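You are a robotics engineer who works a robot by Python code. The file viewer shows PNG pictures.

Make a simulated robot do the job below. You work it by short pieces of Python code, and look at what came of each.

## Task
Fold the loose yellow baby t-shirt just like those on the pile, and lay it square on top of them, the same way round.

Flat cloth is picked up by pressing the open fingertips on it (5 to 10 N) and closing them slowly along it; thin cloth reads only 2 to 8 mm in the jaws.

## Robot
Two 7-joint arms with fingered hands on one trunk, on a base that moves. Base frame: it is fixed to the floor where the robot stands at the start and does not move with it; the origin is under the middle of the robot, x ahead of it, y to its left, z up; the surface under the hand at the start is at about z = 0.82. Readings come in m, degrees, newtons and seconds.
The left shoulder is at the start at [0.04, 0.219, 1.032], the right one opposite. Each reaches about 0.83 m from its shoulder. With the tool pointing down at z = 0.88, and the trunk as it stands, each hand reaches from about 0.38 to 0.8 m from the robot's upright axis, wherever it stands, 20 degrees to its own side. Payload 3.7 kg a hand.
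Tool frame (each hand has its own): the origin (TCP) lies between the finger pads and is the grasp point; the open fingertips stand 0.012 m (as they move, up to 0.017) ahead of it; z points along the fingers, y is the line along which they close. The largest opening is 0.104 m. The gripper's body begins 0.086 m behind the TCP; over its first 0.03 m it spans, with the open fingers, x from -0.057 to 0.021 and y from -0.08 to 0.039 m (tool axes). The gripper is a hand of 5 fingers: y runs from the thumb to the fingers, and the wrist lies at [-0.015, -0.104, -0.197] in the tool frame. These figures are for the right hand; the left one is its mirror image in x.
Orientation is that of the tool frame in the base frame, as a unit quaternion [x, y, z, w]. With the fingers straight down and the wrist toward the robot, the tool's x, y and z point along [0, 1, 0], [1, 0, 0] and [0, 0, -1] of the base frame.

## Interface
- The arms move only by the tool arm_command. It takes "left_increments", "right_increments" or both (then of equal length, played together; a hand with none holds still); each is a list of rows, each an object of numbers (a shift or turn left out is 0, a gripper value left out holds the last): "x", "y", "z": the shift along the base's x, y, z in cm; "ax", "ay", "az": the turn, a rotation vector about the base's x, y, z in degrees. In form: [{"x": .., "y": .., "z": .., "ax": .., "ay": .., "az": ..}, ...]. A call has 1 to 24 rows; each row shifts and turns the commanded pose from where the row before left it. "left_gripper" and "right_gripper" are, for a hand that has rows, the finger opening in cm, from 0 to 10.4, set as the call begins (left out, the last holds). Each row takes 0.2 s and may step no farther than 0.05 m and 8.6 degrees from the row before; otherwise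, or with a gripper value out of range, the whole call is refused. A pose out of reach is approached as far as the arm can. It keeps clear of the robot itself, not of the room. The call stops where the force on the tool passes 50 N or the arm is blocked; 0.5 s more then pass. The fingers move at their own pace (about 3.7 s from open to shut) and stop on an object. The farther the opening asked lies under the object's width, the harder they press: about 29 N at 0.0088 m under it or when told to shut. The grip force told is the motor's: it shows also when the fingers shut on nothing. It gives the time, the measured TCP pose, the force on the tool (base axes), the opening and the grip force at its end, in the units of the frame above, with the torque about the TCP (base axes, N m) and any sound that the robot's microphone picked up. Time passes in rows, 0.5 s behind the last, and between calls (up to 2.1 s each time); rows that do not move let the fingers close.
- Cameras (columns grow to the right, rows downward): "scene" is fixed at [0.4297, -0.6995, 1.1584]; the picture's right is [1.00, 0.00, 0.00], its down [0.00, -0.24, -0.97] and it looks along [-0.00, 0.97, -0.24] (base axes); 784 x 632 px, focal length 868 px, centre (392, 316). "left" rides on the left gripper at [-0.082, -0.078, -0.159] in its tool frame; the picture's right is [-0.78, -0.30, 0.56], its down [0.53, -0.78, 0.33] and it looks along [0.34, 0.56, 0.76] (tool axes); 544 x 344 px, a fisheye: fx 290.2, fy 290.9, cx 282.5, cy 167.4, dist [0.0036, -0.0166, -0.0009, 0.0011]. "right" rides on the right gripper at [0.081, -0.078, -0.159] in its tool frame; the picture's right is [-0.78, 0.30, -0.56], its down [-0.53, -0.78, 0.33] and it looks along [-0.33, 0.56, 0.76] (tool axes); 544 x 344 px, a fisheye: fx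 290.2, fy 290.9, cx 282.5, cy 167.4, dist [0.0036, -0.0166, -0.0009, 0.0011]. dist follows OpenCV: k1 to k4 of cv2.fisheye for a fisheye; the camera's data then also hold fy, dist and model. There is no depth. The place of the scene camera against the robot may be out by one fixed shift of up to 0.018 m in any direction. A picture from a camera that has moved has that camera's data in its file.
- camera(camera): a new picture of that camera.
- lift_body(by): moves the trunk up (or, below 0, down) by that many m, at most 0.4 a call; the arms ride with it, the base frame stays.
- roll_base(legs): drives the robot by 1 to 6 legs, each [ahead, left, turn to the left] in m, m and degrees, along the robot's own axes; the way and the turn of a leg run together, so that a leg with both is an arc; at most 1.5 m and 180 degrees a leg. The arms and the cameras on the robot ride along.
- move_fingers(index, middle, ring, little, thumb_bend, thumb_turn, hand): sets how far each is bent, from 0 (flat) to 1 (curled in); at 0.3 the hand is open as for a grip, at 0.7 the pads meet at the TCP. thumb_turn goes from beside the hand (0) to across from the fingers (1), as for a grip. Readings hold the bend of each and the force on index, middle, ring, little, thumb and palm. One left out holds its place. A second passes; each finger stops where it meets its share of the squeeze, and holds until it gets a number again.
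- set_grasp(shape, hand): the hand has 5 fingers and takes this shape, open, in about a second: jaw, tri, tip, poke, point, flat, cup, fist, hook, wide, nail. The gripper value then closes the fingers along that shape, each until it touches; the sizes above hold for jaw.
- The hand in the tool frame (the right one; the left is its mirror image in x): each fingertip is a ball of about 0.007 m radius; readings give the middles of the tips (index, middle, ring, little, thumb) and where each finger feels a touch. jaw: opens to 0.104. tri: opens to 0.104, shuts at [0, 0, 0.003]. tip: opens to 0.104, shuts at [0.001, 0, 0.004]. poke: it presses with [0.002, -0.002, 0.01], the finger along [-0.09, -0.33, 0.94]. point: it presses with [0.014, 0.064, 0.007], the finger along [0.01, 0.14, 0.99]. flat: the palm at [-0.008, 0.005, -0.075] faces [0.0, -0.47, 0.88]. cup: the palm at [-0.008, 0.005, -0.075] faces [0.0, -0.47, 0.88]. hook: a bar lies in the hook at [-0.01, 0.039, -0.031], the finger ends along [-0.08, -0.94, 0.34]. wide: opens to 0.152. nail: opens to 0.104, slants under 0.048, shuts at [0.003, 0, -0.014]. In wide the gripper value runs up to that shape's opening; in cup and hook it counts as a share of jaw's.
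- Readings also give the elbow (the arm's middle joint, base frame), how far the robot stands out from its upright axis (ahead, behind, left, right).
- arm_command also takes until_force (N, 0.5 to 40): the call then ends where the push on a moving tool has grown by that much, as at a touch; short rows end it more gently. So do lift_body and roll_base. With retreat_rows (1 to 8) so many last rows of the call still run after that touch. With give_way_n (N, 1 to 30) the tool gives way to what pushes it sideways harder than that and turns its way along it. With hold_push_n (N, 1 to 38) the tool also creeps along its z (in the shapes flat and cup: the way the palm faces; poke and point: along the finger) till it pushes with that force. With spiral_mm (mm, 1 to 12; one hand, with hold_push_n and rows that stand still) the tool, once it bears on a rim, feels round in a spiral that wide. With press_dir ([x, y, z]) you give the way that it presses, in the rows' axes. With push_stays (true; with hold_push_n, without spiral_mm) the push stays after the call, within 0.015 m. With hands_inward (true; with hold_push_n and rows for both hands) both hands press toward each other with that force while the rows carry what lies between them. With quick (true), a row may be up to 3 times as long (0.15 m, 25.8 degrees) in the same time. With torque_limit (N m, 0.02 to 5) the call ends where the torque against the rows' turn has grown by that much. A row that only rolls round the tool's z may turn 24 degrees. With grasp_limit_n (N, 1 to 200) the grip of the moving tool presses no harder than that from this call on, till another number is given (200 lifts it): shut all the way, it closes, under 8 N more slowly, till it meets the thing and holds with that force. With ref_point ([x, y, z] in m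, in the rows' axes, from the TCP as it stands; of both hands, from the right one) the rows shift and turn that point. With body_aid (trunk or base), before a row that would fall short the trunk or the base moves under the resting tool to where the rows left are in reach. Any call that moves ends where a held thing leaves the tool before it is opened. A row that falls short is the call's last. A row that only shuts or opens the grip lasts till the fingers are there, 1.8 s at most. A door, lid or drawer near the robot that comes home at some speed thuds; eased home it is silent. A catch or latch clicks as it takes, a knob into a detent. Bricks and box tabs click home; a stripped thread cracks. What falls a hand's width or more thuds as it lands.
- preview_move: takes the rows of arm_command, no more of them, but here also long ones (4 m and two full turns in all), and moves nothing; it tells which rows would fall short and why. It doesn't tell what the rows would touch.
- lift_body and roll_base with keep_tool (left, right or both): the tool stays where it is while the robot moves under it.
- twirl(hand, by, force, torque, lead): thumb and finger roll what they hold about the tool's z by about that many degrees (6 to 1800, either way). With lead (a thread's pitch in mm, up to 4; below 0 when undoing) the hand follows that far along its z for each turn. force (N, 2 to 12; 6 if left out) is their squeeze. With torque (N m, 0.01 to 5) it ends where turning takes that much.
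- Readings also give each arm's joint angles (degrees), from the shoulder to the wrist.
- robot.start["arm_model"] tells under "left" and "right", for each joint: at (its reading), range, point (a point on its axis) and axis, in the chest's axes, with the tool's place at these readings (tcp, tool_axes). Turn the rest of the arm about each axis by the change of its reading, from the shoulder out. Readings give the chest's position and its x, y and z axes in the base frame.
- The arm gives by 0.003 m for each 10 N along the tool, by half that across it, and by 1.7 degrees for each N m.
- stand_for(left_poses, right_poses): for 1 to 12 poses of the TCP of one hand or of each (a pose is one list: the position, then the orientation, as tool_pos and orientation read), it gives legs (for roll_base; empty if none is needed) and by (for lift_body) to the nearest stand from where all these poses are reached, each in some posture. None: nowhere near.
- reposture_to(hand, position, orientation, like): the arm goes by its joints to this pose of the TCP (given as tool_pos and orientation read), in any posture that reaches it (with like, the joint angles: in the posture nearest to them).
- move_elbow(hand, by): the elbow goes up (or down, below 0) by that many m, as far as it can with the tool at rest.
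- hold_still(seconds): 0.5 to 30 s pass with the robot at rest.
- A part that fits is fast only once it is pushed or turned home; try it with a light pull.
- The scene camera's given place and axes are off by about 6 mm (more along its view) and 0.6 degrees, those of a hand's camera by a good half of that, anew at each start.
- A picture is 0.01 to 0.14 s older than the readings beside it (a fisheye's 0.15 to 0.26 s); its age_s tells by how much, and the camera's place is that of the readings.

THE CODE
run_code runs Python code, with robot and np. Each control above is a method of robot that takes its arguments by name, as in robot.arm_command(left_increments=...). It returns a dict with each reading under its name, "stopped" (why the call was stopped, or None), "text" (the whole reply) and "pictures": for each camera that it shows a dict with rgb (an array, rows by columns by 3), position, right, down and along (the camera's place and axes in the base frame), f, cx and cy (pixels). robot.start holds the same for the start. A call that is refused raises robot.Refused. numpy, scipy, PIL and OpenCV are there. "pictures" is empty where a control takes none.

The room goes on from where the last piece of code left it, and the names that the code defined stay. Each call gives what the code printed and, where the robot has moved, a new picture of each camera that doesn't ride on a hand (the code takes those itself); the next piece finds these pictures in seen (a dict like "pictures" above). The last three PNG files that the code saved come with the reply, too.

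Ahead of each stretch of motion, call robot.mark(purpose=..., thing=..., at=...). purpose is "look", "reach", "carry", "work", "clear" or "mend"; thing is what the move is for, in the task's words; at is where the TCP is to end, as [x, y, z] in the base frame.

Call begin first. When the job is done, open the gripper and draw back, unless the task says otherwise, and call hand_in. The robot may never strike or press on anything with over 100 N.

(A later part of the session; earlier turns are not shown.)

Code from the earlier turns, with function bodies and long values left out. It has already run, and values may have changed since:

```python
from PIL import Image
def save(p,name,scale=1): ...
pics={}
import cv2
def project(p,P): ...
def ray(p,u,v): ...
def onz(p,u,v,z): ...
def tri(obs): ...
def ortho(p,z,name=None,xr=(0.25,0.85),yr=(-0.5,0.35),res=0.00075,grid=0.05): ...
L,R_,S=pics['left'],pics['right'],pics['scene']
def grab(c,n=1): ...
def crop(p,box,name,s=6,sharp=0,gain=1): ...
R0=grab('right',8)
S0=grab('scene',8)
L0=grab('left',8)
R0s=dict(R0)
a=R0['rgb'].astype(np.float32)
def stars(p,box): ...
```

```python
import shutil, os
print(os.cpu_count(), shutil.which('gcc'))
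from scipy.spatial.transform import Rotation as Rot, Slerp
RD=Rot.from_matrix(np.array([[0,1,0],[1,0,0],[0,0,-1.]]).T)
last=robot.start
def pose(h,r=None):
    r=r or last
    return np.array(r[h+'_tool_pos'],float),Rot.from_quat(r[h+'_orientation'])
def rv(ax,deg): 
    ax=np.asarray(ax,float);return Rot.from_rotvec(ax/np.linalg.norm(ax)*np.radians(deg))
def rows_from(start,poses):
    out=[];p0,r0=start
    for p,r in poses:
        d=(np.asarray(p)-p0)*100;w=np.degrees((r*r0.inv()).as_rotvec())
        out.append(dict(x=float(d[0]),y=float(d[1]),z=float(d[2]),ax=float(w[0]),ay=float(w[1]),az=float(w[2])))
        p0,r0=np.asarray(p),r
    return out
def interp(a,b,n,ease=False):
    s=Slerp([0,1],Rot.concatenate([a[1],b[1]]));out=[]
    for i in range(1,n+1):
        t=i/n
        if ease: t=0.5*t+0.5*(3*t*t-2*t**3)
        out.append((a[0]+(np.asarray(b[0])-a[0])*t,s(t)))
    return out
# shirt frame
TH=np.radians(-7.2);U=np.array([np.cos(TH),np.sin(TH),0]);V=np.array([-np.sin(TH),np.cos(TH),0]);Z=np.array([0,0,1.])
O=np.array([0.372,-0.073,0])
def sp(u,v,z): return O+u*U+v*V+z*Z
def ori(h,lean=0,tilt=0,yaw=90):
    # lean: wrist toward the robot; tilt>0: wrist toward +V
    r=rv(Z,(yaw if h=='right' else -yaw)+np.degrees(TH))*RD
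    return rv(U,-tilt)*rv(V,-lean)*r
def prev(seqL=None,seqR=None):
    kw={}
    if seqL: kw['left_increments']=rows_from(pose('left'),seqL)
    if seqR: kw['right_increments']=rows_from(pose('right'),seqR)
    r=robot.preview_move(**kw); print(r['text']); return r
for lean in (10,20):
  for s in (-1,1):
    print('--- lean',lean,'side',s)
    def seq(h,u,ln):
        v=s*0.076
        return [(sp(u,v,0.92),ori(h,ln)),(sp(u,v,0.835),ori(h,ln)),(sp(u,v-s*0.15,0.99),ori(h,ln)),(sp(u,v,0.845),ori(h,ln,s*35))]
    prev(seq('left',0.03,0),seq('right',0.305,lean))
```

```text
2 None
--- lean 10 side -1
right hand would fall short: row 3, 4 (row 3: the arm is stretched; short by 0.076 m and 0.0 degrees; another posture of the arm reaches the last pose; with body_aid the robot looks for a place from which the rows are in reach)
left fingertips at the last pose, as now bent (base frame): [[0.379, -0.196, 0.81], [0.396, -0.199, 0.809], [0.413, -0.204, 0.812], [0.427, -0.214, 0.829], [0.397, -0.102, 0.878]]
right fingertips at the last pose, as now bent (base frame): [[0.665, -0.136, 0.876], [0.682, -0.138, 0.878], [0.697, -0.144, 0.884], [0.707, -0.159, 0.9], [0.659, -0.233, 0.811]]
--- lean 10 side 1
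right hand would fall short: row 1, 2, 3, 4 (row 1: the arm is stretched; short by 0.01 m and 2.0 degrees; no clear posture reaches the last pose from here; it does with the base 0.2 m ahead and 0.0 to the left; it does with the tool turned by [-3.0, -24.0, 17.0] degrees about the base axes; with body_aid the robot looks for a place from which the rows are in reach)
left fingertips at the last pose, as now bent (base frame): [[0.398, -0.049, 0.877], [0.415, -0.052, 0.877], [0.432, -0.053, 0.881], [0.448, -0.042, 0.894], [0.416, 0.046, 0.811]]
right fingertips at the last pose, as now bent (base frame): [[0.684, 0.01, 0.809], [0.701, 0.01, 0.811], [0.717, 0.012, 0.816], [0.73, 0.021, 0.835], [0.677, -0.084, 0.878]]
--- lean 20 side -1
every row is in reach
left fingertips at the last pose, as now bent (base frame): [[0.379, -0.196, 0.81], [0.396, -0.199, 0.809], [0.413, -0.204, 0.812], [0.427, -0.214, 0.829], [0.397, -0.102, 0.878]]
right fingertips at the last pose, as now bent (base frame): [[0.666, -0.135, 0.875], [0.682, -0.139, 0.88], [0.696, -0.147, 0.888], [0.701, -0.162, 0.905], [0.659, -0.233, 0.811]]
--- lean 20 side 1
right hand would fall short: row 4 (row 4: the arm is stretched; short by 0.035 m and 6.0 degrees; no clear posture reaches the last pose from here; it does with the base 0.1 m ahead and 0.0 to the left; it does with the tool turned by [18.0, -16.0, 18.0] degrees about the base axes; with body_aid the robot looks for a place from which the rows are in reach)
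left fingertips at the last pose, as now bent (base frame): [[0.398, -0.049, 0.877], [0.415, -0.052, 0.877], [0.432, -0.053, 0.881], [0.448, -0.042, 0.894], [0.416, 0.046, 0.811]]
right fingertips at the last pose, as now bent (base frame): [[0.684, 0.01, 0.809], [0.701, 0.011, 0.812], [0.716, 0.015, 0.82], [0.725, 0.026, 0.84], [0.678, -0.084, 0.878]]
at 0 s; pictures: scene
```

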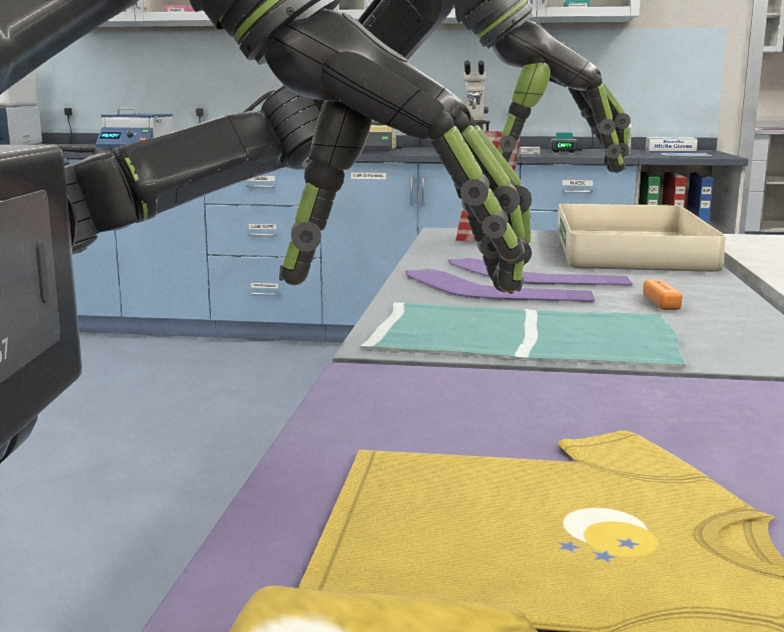

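```python
def cam_at(h,P,R):
    p0=pics[h];P0,R0_=pose(h,robot.start);D=R*R0_.inv()
    q=dict(p0);q['position']=P+D.apply(np.asarray(p0['position'])-P0)
    for k in('right','down','along'): q[k]=D.apply(np.asarray(p0[k]))
    return q
pilec=np.array([[0.345,-0.268,.875],[0.495,-0.283,.875],[0.48,-0.43,.875],[0.325,-0.41,.875]])
hovL=(sp(0.025,-0.076,0.885),ori('left',0));hovR=(sp(0.305,-0.076,0.885),ori('right',20))
pl=interp(pose('left'),hovL,16);pr=interp(pose('right'),hovR,16)
for i,(a,b) in enumerate(zip(pl,pr)):
    print(i+1,np.round(project(cam_at('left',*a),pilec)).astype(int).tolist(),np.round(project(cam_at('right',*b),pilec)).astype(int).tolist(), np.round(np.linalg.norm(cam_at('left',*a)['position']-cam_at('right',*b)['position']),3))
r=prev(pl,pr)
```

```text
1 [[669, 169], [617, 85], [643, 46], [692, 121]] [[189, 331], [252, 232], [324, 291], [277, 384]] 0.276
2 [[654, 135], [590, 59], [615, 17], [673, 83]] [[176, 345], [250, 248], [320, 313], [264, 405]] 0.256
3 [[635, 104], [560, 38], [583, -6], [650, 50]] [[161, 358], [246, 263], [315, 336], [249, 426]] 0.24
4 [[613, 77], [527, 23], [548, -24], [623, 22]] [[143, 369], [241, 278], [306, 358], [230, 445]] 0.227
5 [[587, 56], [493, 13], [512, -37], [593, -2]] [[121, 378], [233, 293], [296, 380], [209, 463]] 0.218
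6 [[558, 38], [457, 8], [476, -44], [562, -20]] [[96, 385], [223, 307], [283, 402], [184, 479]] 0.212
7 [[528, 26], [422, 9], [439, -46], [528, -34]] [[68, 388], [210, 320], [267, 424], [155, 493]] 0.209
8 [[497, 18], [388, 13], [403, -43], [494, -42]] [[37, 385], [195, 332], [247, 444], [122, 502]] 0.21
9 [[466, 14], [354, 23], [367, -37], [460, -46]] [[2, 377], [176, 342], [225, 463], [85, 507]] 0.214
10 [[435, 15], [322, 35], [333, -26], [426, -46]] [[-35, 360], [154, 350], [198, 480], [44, 507]] 0.22
11 [[405, 19], [292, 52], [301, -12], [392, -42]] [[-72, 334], [128, 354], [167, 494], [-1, 499]] 0.227
12 [[375, 27], [263, 71], [270, 5], [360, -35]] [[-108, 297], [98, 353], [131, 505], [-51, 483]] 0.237
13 [[347, 39], [237, 94], [241, 24], [329, -24]] [[-141, 247], [62, 346], [90, 510], [-107, 456]] 0.247
14 [[321, 53], [213, 119], [214, 46], [299, -11]] [[-166, 186], [23, 328], [43, 508], [-166, 416]] 0.258
15 [[297, 69], [191, 147], [188, 71], [271, 5]] [[-180, 115], [-20, 298], [-10, 497], [-228, 359]] 0.27
16 [[274, 89], [171, 178], [165, 98], [245, 22]] [[-179, 39], [-62, 250], [-70, 474], [-286, 282]] 0.282
every row is in reach
left fingertips at the last pose, as now bent (base frame): [[0.373, -0.208, 0.883], [0.389, -0.211, 0.882], [0.406, -0.214, 0.886], [0.421, -0.213, 0.905], [0.393, -0.093, 0.884]]
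right fingertips at the last pose, as now bent (base frame): [[0.667, -0.128, 0.882], [0.683, -0.13, 0.886], [0.697, -0.131, 0.896], [0.705, -0.134, 0.919], [0.657, -0.245, 0.885]]
at 0 s; pictures: scene
```

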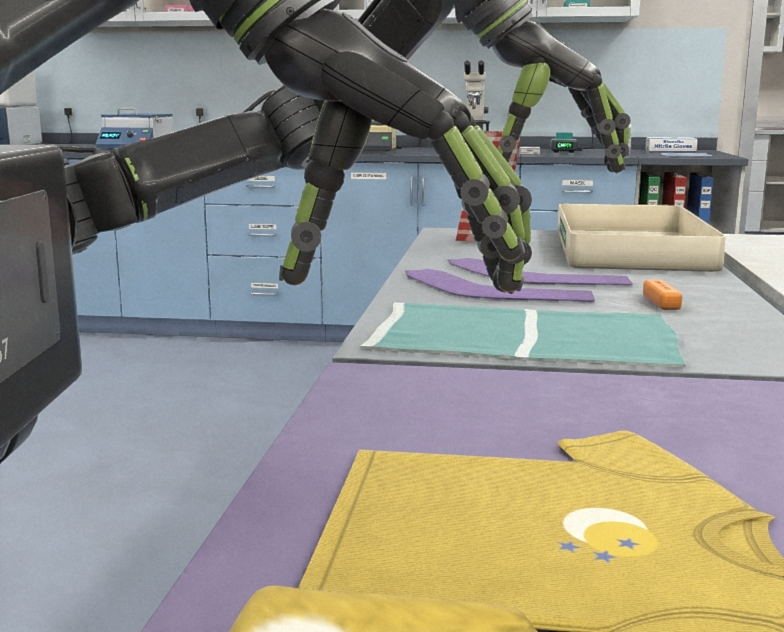

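```python
log=[]
def show(r,hs=('left','right')):
    print('t',r['time_s'],'stopped:',r['stopped'])
    for h in hs:
        print(h,'pos',r[h+'_tool_pos'],'F',r[h+'_wrist_force'],'w',r[h+'_width'],'grip',r[h+'_grasp_force'],'ff',r.get(h+'_finger forces'))
def tips(h,r=None):
    r=r or last;P,R=pose(h,r);return P+R.apply(np.array(r[h+'_fingertips']))
def move(seqL=None,seqR=None,startL=None,startR=None,**kw):
    global last
    if seqL: kw['left_increments']=rows_from(startL or pose('left'),seqL)
    if seqR: kw['right_increments']=rows_from(startR or pose('right'),seqR)
    r=robot.arm_command(**kw);last=r;log.append(r);show(r);return r
def look(tag,n=4,s=2,gainL=1.35):
    out={}
    for c in('left','right','scene'):
        out[c]=grab(c,n)
    shots[tag]=out
    crop(out['left'],(0,0,544,344),'l.png',s,0.5,gainL);crop(out['right'],(0,0,544,344),'r.png',s,1.5)
    return out
shots={'0':dict(left=L0,right=R0,scene=S0)}
tL,tR=pl[13],pr[13]
robot.mark(purpose='reach',thing='loose yellow t-shirt, right fold line',at=[float(x) for x in tR[0]])
r=move(interp(pose('left'),tL,15,True),interp(pose('right'),tR,15,True),left_gripper=4.0,right_gripper=4.0)
print(r['text'])
o=look('1')
```

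```text
t 4.2 stopped: None
left pos [0.4115, -0.1096, 0.9109] F [0.2, -0.3, 0.1] w 0.0404 grip 0.0 ff [0.0, 0.0, 0.0, 0.0, 0.0, 0.1]
right pos [0.6342, -0.1921, 0.9078] F [0.2, 0.4, 0.3] w 0.0406 grip 0.1 ff [0.1, 0.0, 0.0, 0.2, 0.0, 0.1]
time_s: 4.2
left_tool_pos: [0.4115, -0.1096, 0.9109]
left_orientation: [0.999, 0.043, 0.0, -0.002]
left_wrist_force: [0.2, -0.3, 0.1]
left_wrist_torque: [0.04, 0.03, -0.02]
left_width: 0.0404
left_grasp_force: 0.0
left_shape: jaw
left_bend: [0.55, 0.55, 0.54, 0.55, 0.54, 1.0]
left_finger forces: [0.0, 0.0, 0.0, 0.0, 0.0, 0.1]
left_fingertips: [[-0.0065, 0.0267, 0.0046], [0.011, 0.0273, 0.0032], [0.0273, 0.0286, -0.0005], [0.0421, 0.0297, -0.0116], [-0.0001, -0.0283, 0.0025]]
left_joint angles: [82.4, 10.8, -66.0, 94.7, 86.3, -76.1, -3.9]
left_elbow: [0.3532, 0.2611, 0.9981]
right_tool_pos: [0.6342, -0.1921, 0.9078]
right_orientation: [0.152, 0.976, -0.01, 0.156]
right_wrist_force: [0.2, 0.4, 0.3]
right_wrist_torque: [-0.08, 0.04, -0.01]
right_width: 0.0406
right_grasp_force: 0.1
right_shape: jaw
right_bend: [0.55, 0.55, 0.54, 0.55, 0.54, 1.0]
right_finger forces: [0.1, 0.0, 0.0, 0.2, 0.0, 0.1]
right_fingertips: [[0.0055, 0.0274, 0.0043], [-0.0104, 0.0267, 0.0027], [-0.0274, 0.0286, 0.0005], [-0.0419, 0.0285, -0.0118], [0.0013, -0.0271, 0.0028]]
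right_joint angles: [89.4, 39.6, -75.3, 70.1, 100.1, -64.0, -50.4]
right_elbow: [0.297, -0.4058, 1.0339]
left joints allow a turn about the tool's z of: [100.0, -150.0]
right joints allow a turn about the tool's z of: [200.0, -50.0]
trunk travel left (down, up): [-0.269, 0.202]
robot x, y, heading: [0.0023, -0.0029, -0.2]
stands out: [0.69, 0.41, 0.32, 0.48]
chest position: [0.0025, -0.0013, 1.0307]
chest axes: [[1.0, 0.0, -0.0023], [0.0, 1.0, 0.0013], [0.0023, -0.0013, 1.0]]
at 4 s; pictures: scene, l.png, r.png
```

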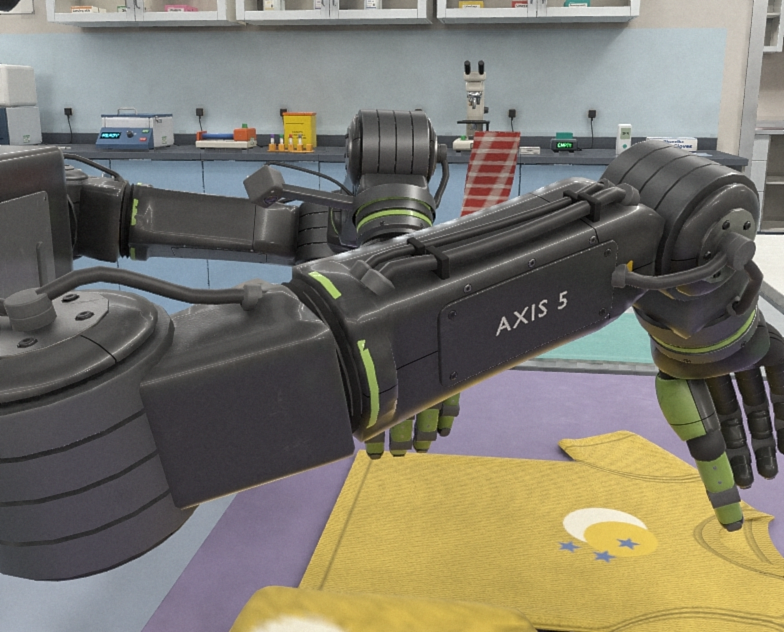

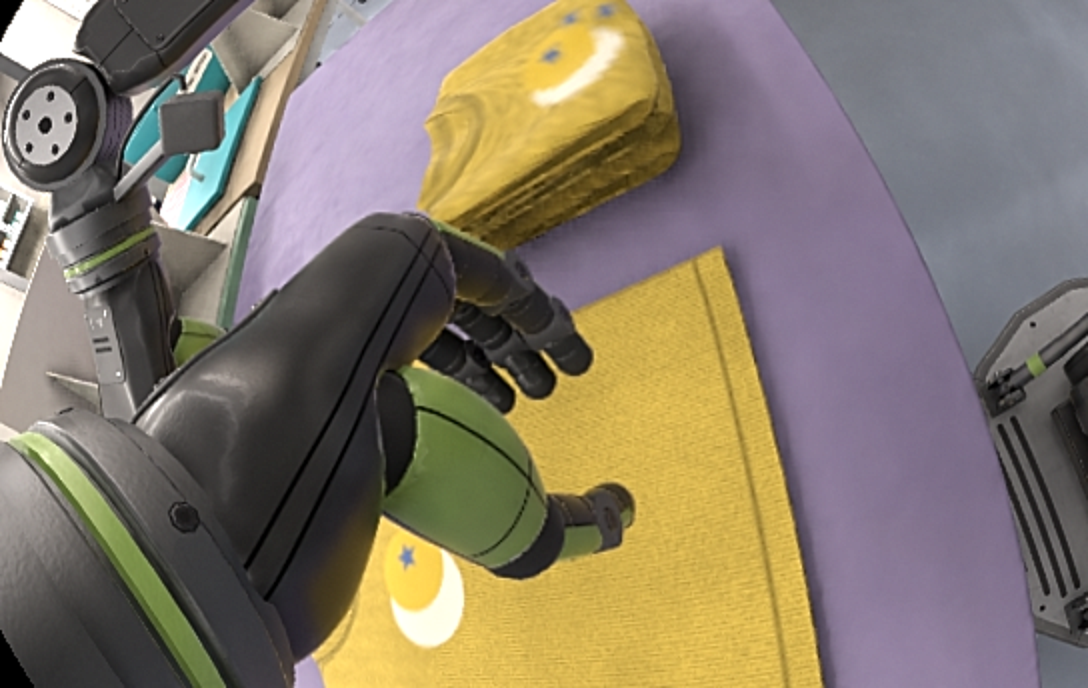

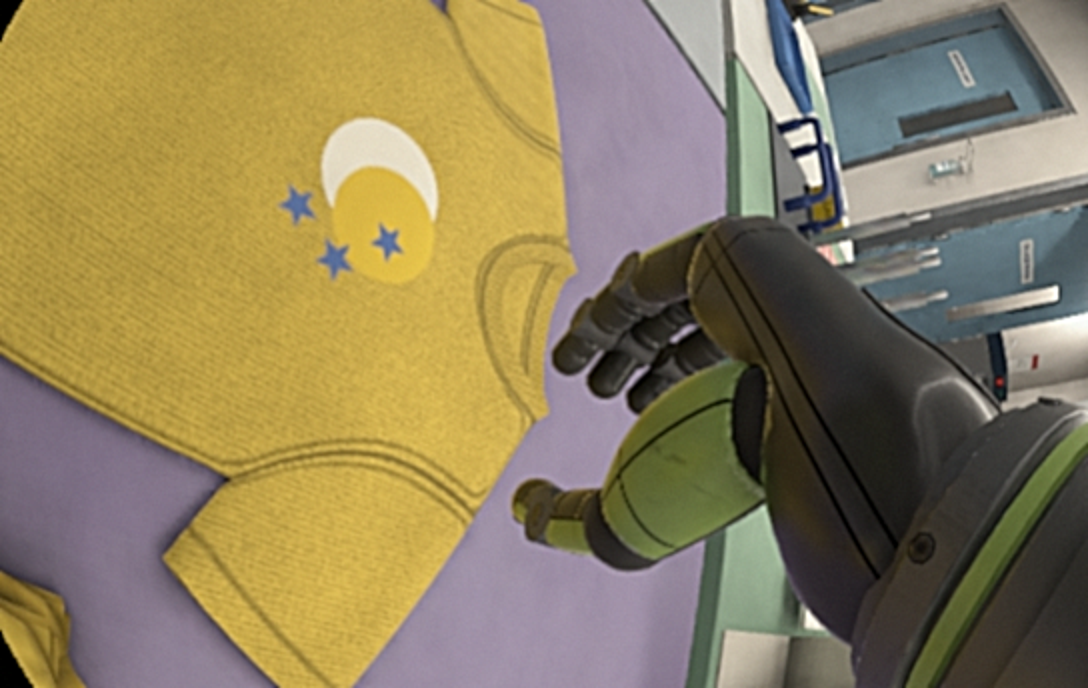

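```python
L1,R1=o['left'],o['right']
crop(grab('left',10),(195,0,355,135),'a.png',8,0.8,1.7)
print(stars(L1,(195,268,215,290)),stars(L1,(265,0,312,35)),stars(R1,(135,90,205,145)))
print('star1',tri([(R0,178.06,111.2),(R1,387/2,242/2),(L1,406/2,557/2),(L0,1083/2,266/2)]))
print('star2',tri([(R0,180.83,127.8),(R1,334/2,259/2)]))
print('star3',tri([(R0,165.71,133.52),(R1,297/2,204/2)]))
print('hemR',tri([(R0,298/2,567/2),(L1,721/2,246/2)]))
print('pile star1',tri([(R0,271.06,310.83),(L1,551/2,56/2)]))
print('pile star2',tri([(R0,278.39,330.68),(L1,570/2,19/2)]))
print('pile star3',tri([(R0,263.73,341.9),(L1,605/2,12/2)]))
ortho(L1,0.825,'b.png',xr=(0.25,0.75),yr=(-0.5,0.1),res=0.0006,grid=0.02)
ortho(R1,0.825,'c.png',xr=(0.35,0.8),yr=(-0.36,0.15),res=0.0005,grid=0.02)
```

```text
[(np.float64(212.44), np.float64(268.5), np.int32(12)), (np.float64(203.09), np.float64(278.07), np.int32(58))] [(np.float64(268.94), np.float64(2.27), np.int32(70)), (np.float64(302.9), np.float64(4.67), np.int32(75)), (np.float64(284.58), np.float64(8.87), np.int32(46)), (np.float64(301.82), np.float64(24.96), np.int32(258)), (np.float64(275.14), np.float64(27.29), np.int32(49))] [(np.float64(165.1), np.float64(93.06), np.int32(56)), (np.float64(148.53), np.float64(102.04), np.int32(196)), (np.float64(193.39), np.float64(120.59), np.int32(128)), (np.float64(166.9), np.float64(129.16), np.int32(184))]
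star1 (array([ 0.59420391, -0.1172115 ,  0.83229847]), [array([-1.7,  1.5]), array([-3.1,  5.1]), array([-5.4,  4. ]), array([1.3, 1.2])])
star2 (array([ 0.56815999, -0.13724424,  0.84576786]), [array([-0., -0.]), array([-0., -0.])])
star3 (array([ 0.54684663, -0.12355128,  0.84464899]), [array([ 0. , -0.2]), array([-0.3,  0. ])])
hemR (array([ 0.35169142, -0.20593495,  0.82189236]), [array([-1.2,  3.5]), array([-4.1,  2.8])])
pile star1 (array([ 0.38174155, -0.35945909,  0.87501334]), [array([-1.1,  4.1]), array([-3.8,  2.8])])
pile star2 (array([ 0.35884261, -0.37832231,  0.87843372]), [array([-1.2,  4.1]), array([-3.7,  2.7])])
pile star3 (array([ 0.33754047, -0.36336681,  0.87641337]), [array([-1.3,  4.1]), array([-3.8,  2.7])])
at 4 s; pictures: a.png, b.png, c.png
```

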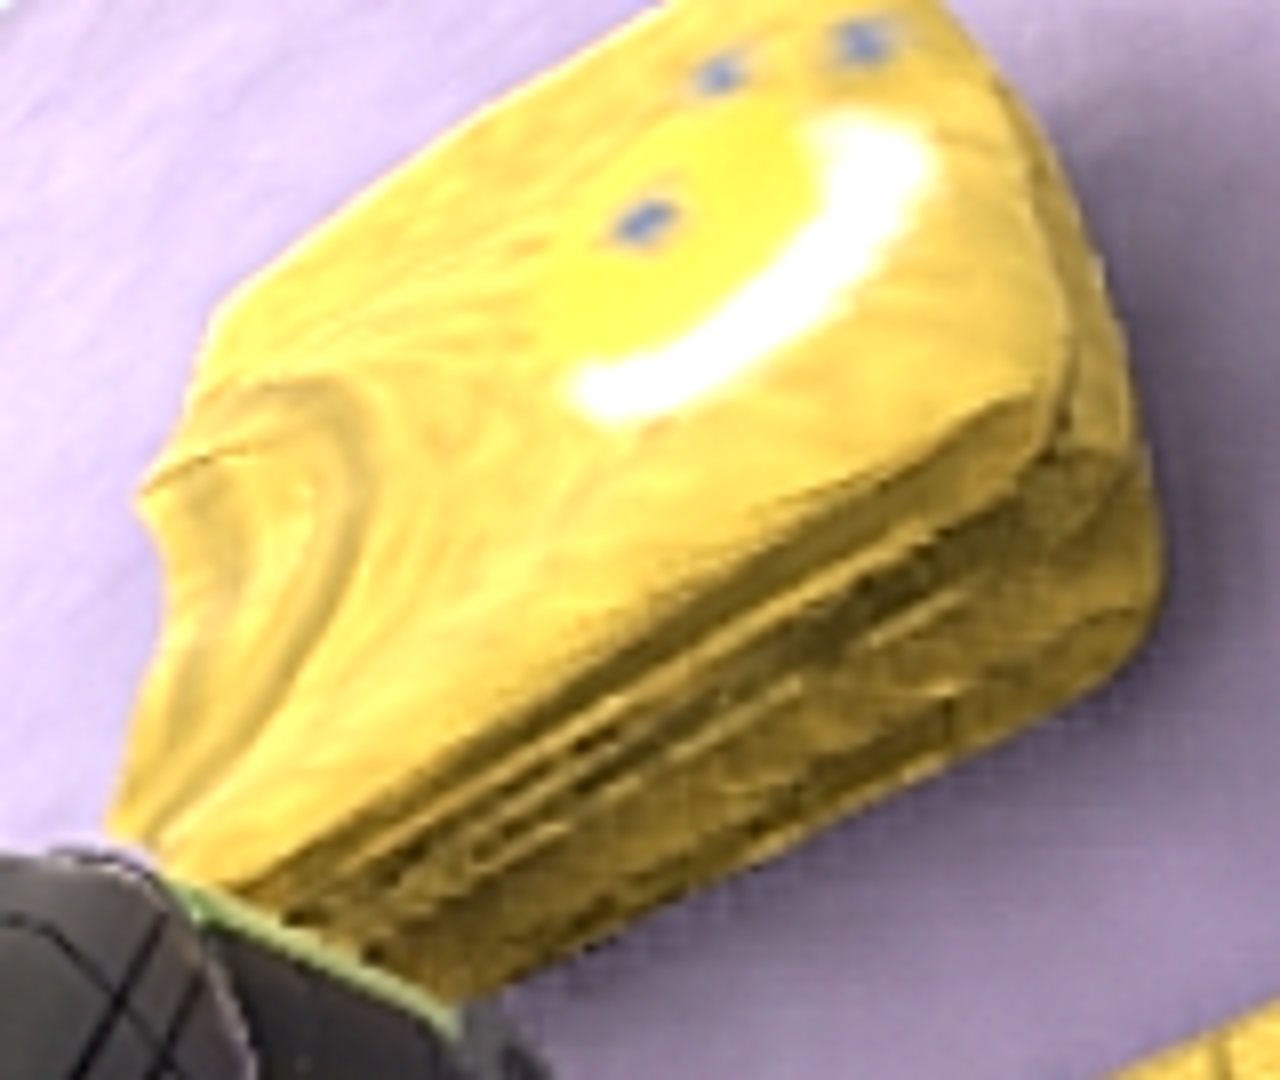

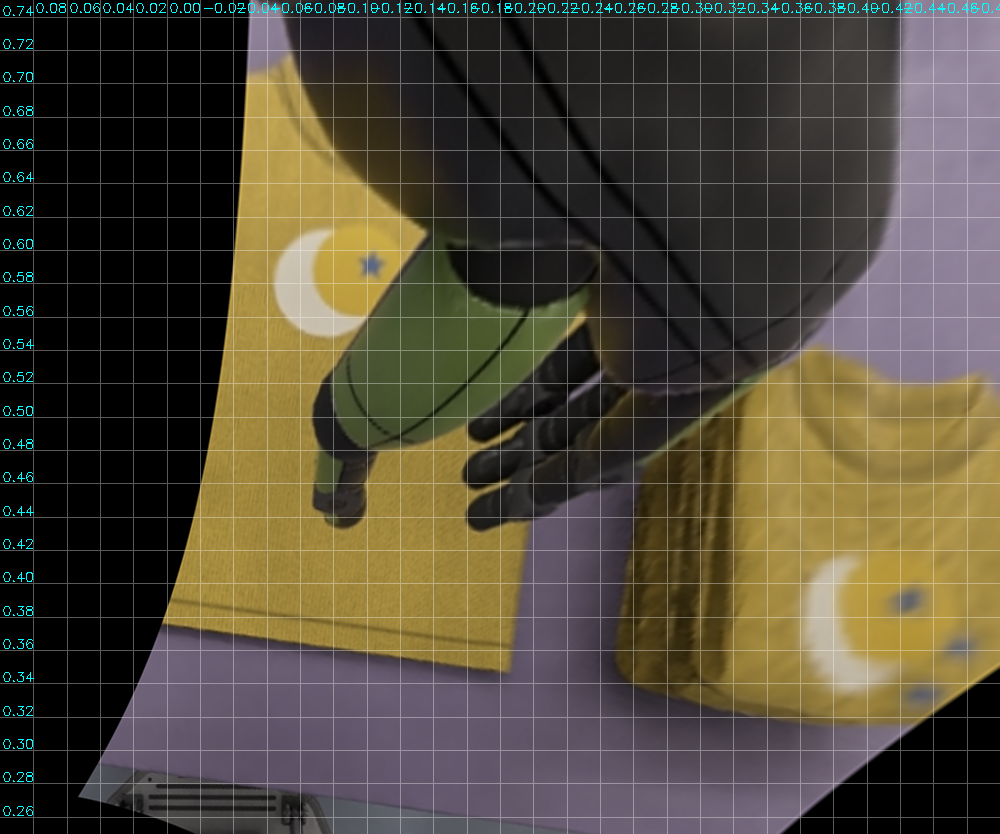

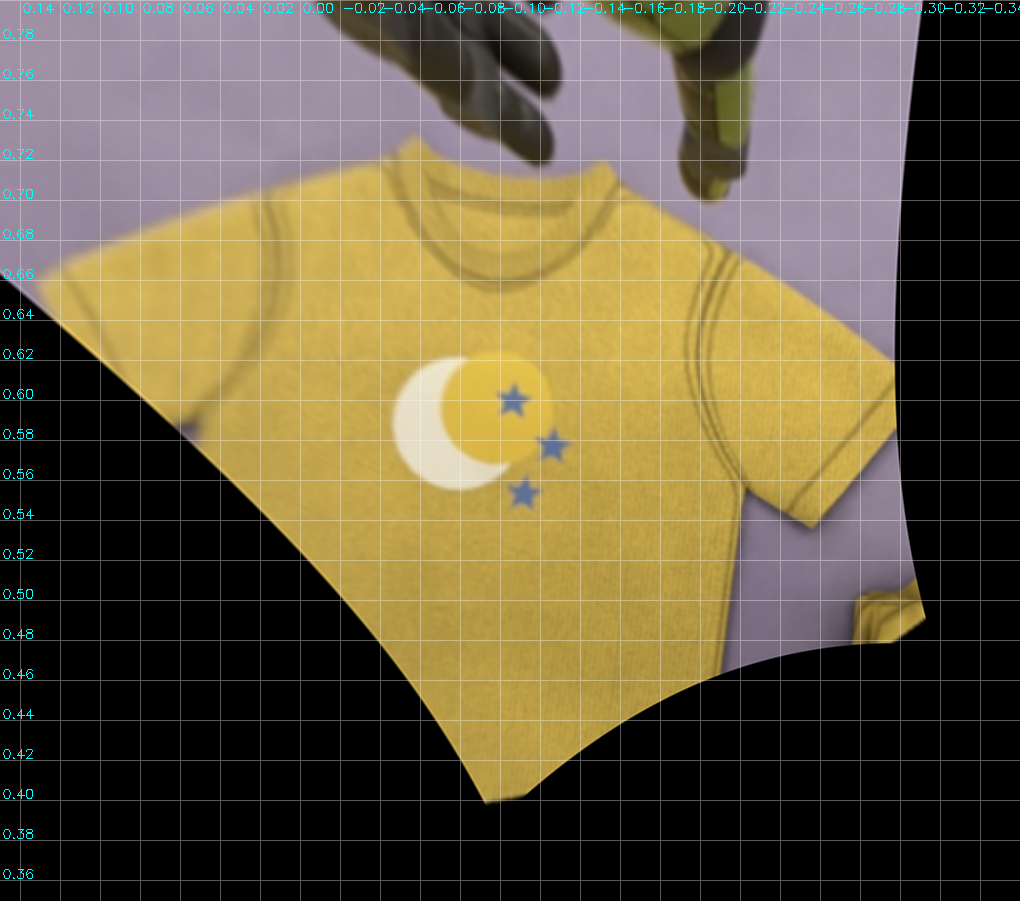

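```python
def overlay(p,pts,box,name,s=5,rad=0.007,gain=1.3,sharp=1.0):
    a=p['rgb'].astype(np.float32);a=a+sharp*(a-cv2.GaussianBlur(a,(0,0),1.3));a=np.clip(a*gain,0,255).astype(np.uint8)
    im=np.array(Image.fromarray(a).crop(box).resize(((box[2]-box[0])*s,(box[3]-box[1])*s),Image.BICUBIC))
    for P in pts:
        uv=project(p,P);d=np.linalg.norm(P-p['position']);c=((uv-[box[0],box[1]]+0.5)*s-0.5)
        cv2.circle(im,(int(round(c[0])),int(round(c[1]))),max(2,int(p['f']*rad/d*s)),(255,0,0),1)
        cv2.circle(im,(int(round(c[0])),int(round(c[1]))),2,(255,0,0),-1)
    Image.fromarray(im).save(name)
overlay(L1,tips('left'),(220,140,340,290),'a.png',6,gain=1.6)
overlay(R1,tips('right'),(240,140,360,290),'b.png',6)
overlay(o['scene'],np.vstack([tips('left'),tips('right')]),(340,380,784,560),'c.png',3,gain=1)
```

```text
at 4 s; pictures: a.png, b.png, c.png
```

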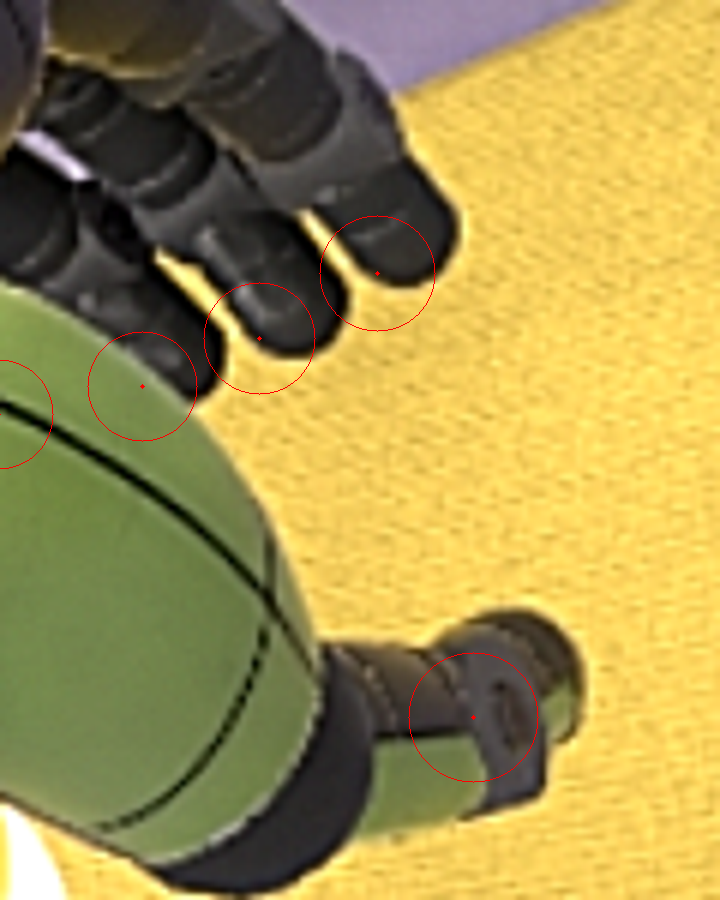

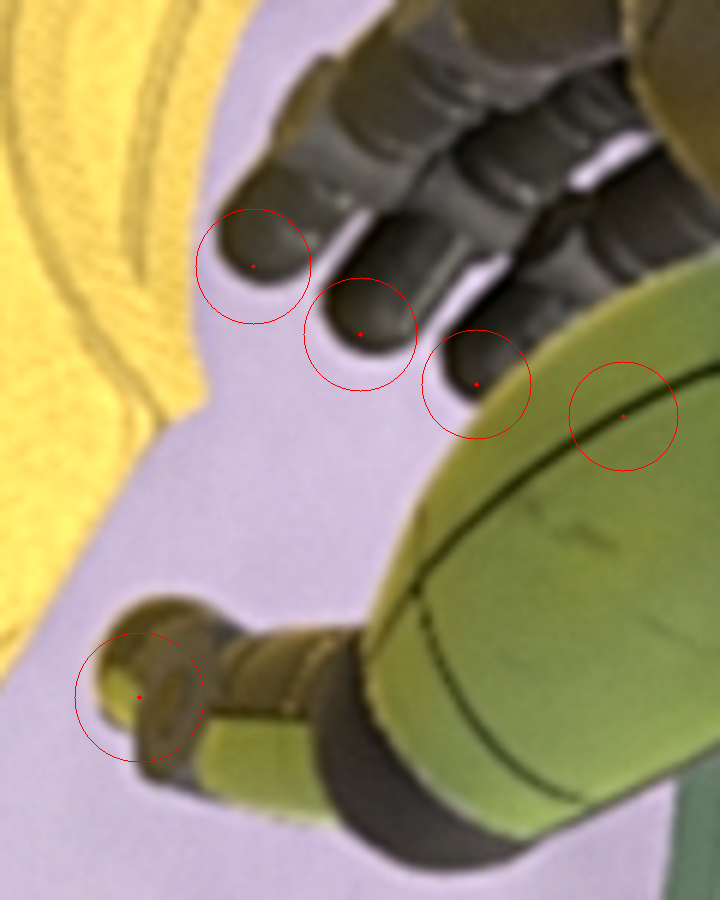

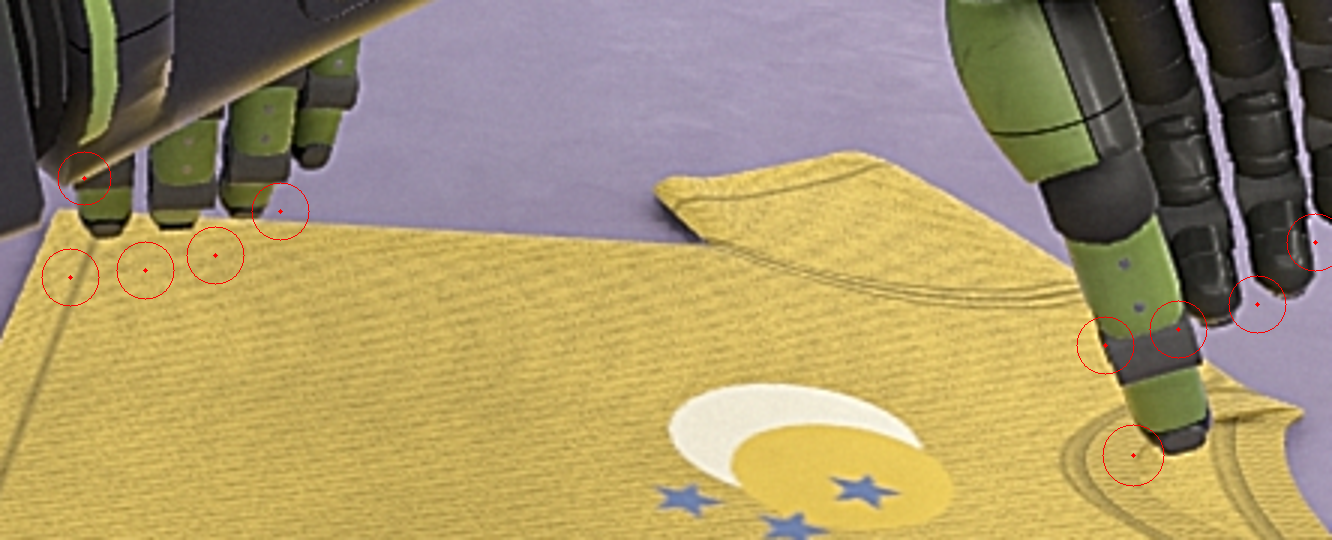

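```python
from scipy.optimize import least_squares
h2=lambda x,y:(x/2-0.25,y/2-0.25)
cs=lambda x,y,x0,y0,s:(x0+(x+.5)/s-.5,y0+(y+.5)/s-.5)
rd={'0':robot.start,'1':last}
obs={('0','left'):dict(hemL=h2(1028,659),slLlow=h2(902,430),slLup=h2(811,366),colL=h2(941,178),colR=h2(1029,133),s1=h2(1083,266),apL=h2(937,393)),
('0','right'):dict(hemL=h2(18,304),hemR=h2(298,567),slLlow=h2(165,113),slLup=h2(198,43),colL=h2(385,101),colR=h2(464,166),s1=(178.06,111.2),s2=(180.83,127.8),s3=(165.71,133.52),apR=h2(449,347),slRlow=h2(478,385),slRup=h2(556,354),apL=h2(201,128),p1=(271.06,310.83),p2=(278.39,330.68),p3=(263.73,341.9)),
('0','scene'):dict(hemL=h2(717,900),slLlow=h2(1117,884),slLup=h2(1255,861),colL=h2(1547,1034),s1=(627.07,543.15),s2=(603.41,556.02),s3=(568.11,546.08)),
('1','left'):dict(hemR=h2(721,246),s1=(203.09,278.07),p1=(275.14,27.29),p2=(284.58,8.87),p3=(302.3,5.2)),
('1','right'):dict(s1=(193.39,120.59),s2=(166.9,129.16),s3=(148.53,102.04),colL=h2(577,269),colR=h2(548,413),apR=h2(228,479),slRlow=h2(164,555))}
tl,tr=tips('left'),tips('right')
fobs=[('left',tl[i],cs(*c,220,140,6)) for i,c in zip((0,1,2,4),((403,230),(292,302),(172,352),(517,678)))]+[('right',tr[i],cs(*c,240,140,6)) for i,c in zip((0,1,2,4),((272,230),(378,300),(495,348),(165,665)))]
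sobs=[(tl[i],cs(*c,340,380,3),0) for i,c in zip((0,1,2,3),((105,210),(176,203),(247,192),(314,145)))]+[(tr[i],cs(*c,340,380,3),1) for i,c in zip((4,1,2),((1178,425),(1210,296),(1283,270)))]
names=sorted({n for d in obs.values() for n in d})
def corr(p,e,shift=0):
    M=np.array([p['right'],p['down'],p['along']]).T;q=dict(p)
    q['position']=np.asarray(p['position'])+M@e[:3]+shift;M2=M@Rot.from_rotvec(e[3:]).as_matrix()
    q['right'],q['down'],q['along']=M2.T;return q
def unpack(x):
    E=dict(left=x[0:6],right=x[6:12],scene=x[12:18]);sh={k:x[18+3*i:21+3*i] for i,k in enumerate([('0','left'),('0','right'),('1','left'),('1','right')])}
    return E,sh,x[30],dict(zip(names,x[31:].reshape(-1,3)))
def res(x):
    E,sh,z0,P=unpack(x);r=[]
    for k,d in obs.items():
        q=corr(shots[k[0]][k[1]],E[k[1]],sh.get(k,0))
        for n,uv in d.items(): r+=list((project(q,P[n])-uv)/(0.5 if n[0]=='s' and len(n)==2 else 1.0))
    for h,X,uv in fobs: r+=list((project(corr(shots['1'][h],E[h]),X)-uv)/1.5)
    for X,uv,j in sobs: r+=list((project(corr(S0,E['scene']),X+sh[('1',('left','right')[j])])-uv)/2.5)
    for h in('left','right'): r+=list(E[h][:3]/0.003)+list(E[h][3:]/0.006)
    r+=list(E['scene'][:3]/0.012)+list(E['scene'][3:]/0.01)
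    for s in sh.values(): r+=list(s/0.002)
    for n in names:
        if n[0]!='p': r.append((P[n][2]-z0)/(0.005 if 'low' in n else 0.001))
    return np.array(r)
x0=np.zeros(31+3*len(names));x0[30]=0.83
for i,n in enumerate(names):
    k=[k for k in obs if n in obs[k] and k[1]!='scene'][0];x0[31+3*i:34+3*i]=onz(shots[k[0]][k[1]],*obs[k][n],0.875 if n[0]=='p' else 0.83)
sol=least_squares(res,x0,x_scale=0.003);E,sh,z0,P=unpack(sol.x)
print('rms',np.sqrt(np.mean(sol.fun**2)),'z0',z0)
for k in E: print(k,np.round(E[k][:3],4),np.round(np.degrees(E[k][3:]),2))
for k in sh: print(k,np.round(sh[k],4))
for n in names: print(n,np.round(P[n],4))
```

```text
rms 0.49868211910213955 z0 0.8271423449658496
left [-0.0038  0.0032 -0.0005] [-0.34 -0.02 -0.27]
right [-0.0014  0.0029 -0.0016] [-0.24 -0.22  0.33]
scene [-0.0097  0.0074 -0.0028] [-0.39  0.11 -0.41]
('0', 'left') [-0.0006 -0.0011 -0.0002]
('0', 'right') [ 0.0003  0.0013 -0.0001]
('1', 'left') [-0.0001  0.0021  0.0022]
('1', 'right') [ 0.0006 -0.0022 -0.0017]
apL [0.5868 0.0389 0.8272]
apR [ 0.5523 -0.2295  0.8269]
colL [ 0.7259 -0.0676  0.8262]
colR [ 0.7118 -0.162   0.8274]
hemL [0.3878 0.0607 0.8264]
hemR [ 0.3518 -0.2007  0.827 ]
p1 [ 0.3813 -0.3518  0.8805]
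p2 [ 0.3588 -0.3701  0.8842]
p3 [ 0.3377 -0.3556  0.8822]
s1 [ 0.5962 -0.1159  0.8275]
s2 [ 0.574  -0.1349  0.8275]
s3 [ 0.5511 -0.1206  0.8273]
slLlow [0.5785 0.074  0.8294]
slLup [0.6551 0.1094 0.8277]
slRlow [ 0.5331 -0.2603  0.8304]
slRup [ 0.5995 -0.3152  0.8271]
at 4 s; pictures: none, as the robot has not moved
```

```python
def C(tag,c): return corr(shots[tag][c],E[c],sh.get((tag,c),0))
def sharp(p,k=1.5,gain=1):
    q=dict(p);a=p['rgb'].astype(np.float32);q['rgb']=np.clip(gain*(a+k*(a-cv2.GaussianBlur(a,(0,0),1.3))),0,255).astype(np.uint8);return q
TH=np.radians(-7.5);U=np.array([np.cos(TH),np.sin(TH),0]);V=np.array([-np.sin(TH),np.cos(TH),0]);O=np.array([0.3698,-0.0697,0])
uvz=lambda X:np.round([(X-O)@U,(X-O)@V,X[2]],4)
for n in names: print(n,uvz(P[n]))
def orthoUV(p,z,name=None,ur=(-0.06,0.40),vr=(-0.26,0.26),res=0.0005,grid=0.02):
    us=np.arange(ur[1],ur[0],-res);vs=np.arange(vr[1],vr[0],-res)
    A,B=np.meshgrid(us,vs,indexing='ij');Pw=O+A[...,None]*U+B[...,None]*V+z*Z
    uv=project(p,Pw).astype(np.float32);im=cv2.remap(p['rgb'],uv[...,0],uv[...,1],cv2.INTER_CUBIC);ov=im.copy()
    gu=np.arange(np.ceil(ur[0]/grid-1e-6)*grid,ur[1],grid);gv=np.arange(np.ceil(vr[0]/grid-1e-6)*grid,vr[1],grid)
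    for x in gu: r=int(round((ur[1]-x)/res));cv2.line(ov,(0,r),(im.shape[1],r),(255,255,255),1)
    for y in gv: c=int(round((vr[1]-y)/res));cv2.line(ov,(c,0),(c,im.shape[0]),(255,255,255),1)
    im=cv2.addWeighted(ov,0.25,im,0.75,0)
    for x in gu: r=int(round((ur[1]-x)/res));cv2.putText(im,'%d'%round(x*100),(2,r-2),0,0.45,(0,255,255),1)
    for y in gv: c=int(round((vr[1]-y)/res));cv2.putText(im,'%d'%round(y*100),(c+2,12),0,0.45,(0,255,255),1)
    if name: Image.fromarray(im).save(name)
    return im
kw=dict(ur=(-0.04,0.22),vr=(-0.38,-0.16),res=0.00035)
ims=[orthoUV(sharp(C('0','right')),0.878,**kw),orthoUV(sharp(C('1','left'),0.7,1.3),0.878,**kw)]
Image.fromarray(np.hstack(ims)).save('a.png')
ims=[orthoUV(sharp(C('0','scene'),0),0.878,**kw),orthoUV(sharp(C('1','left'),0.7,1.5),0.826,**kw)]
Image.fromarray(np.hstack(ims)).save('b.png')
orthoUV(sharp(C('0','right')),0.827,'c.png')
```

```text
apL [0.201  0.136  0.8272]
apR [ 0.2018 -0.1346  0.8269]
colL [0.3528 0.0486 0.8262]
colR [ 0.3511 -0.0469  0.8274]
hemL [0.0009 0.1316 0.8264]
hemR [-8.000e-04 -1.322e-01  8.270e-01]
p1 [ 0.0482 -0.2782  0.8805]
p2 [ 0.0283 -0.2992  0.8842]
p3 [ 0.0055 -0.2877  0.8822]
s1 [ 0.2305 -0.0163  0.8275]
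s2 [ 0.2109 -0.038   0.8275]
s3 [ 0.1864 -0.0268  0.8273]
slLlow [0.1882 0.1697 0.8294]
slLup [0.2595 0.2148 0.8277]
slRlow [ 0.1868 -0.1676  0.8304]
slRup [ 0.2597 -0.2134  0.8271]
at 4 s; pictures: a.png, b.png, c.png
```

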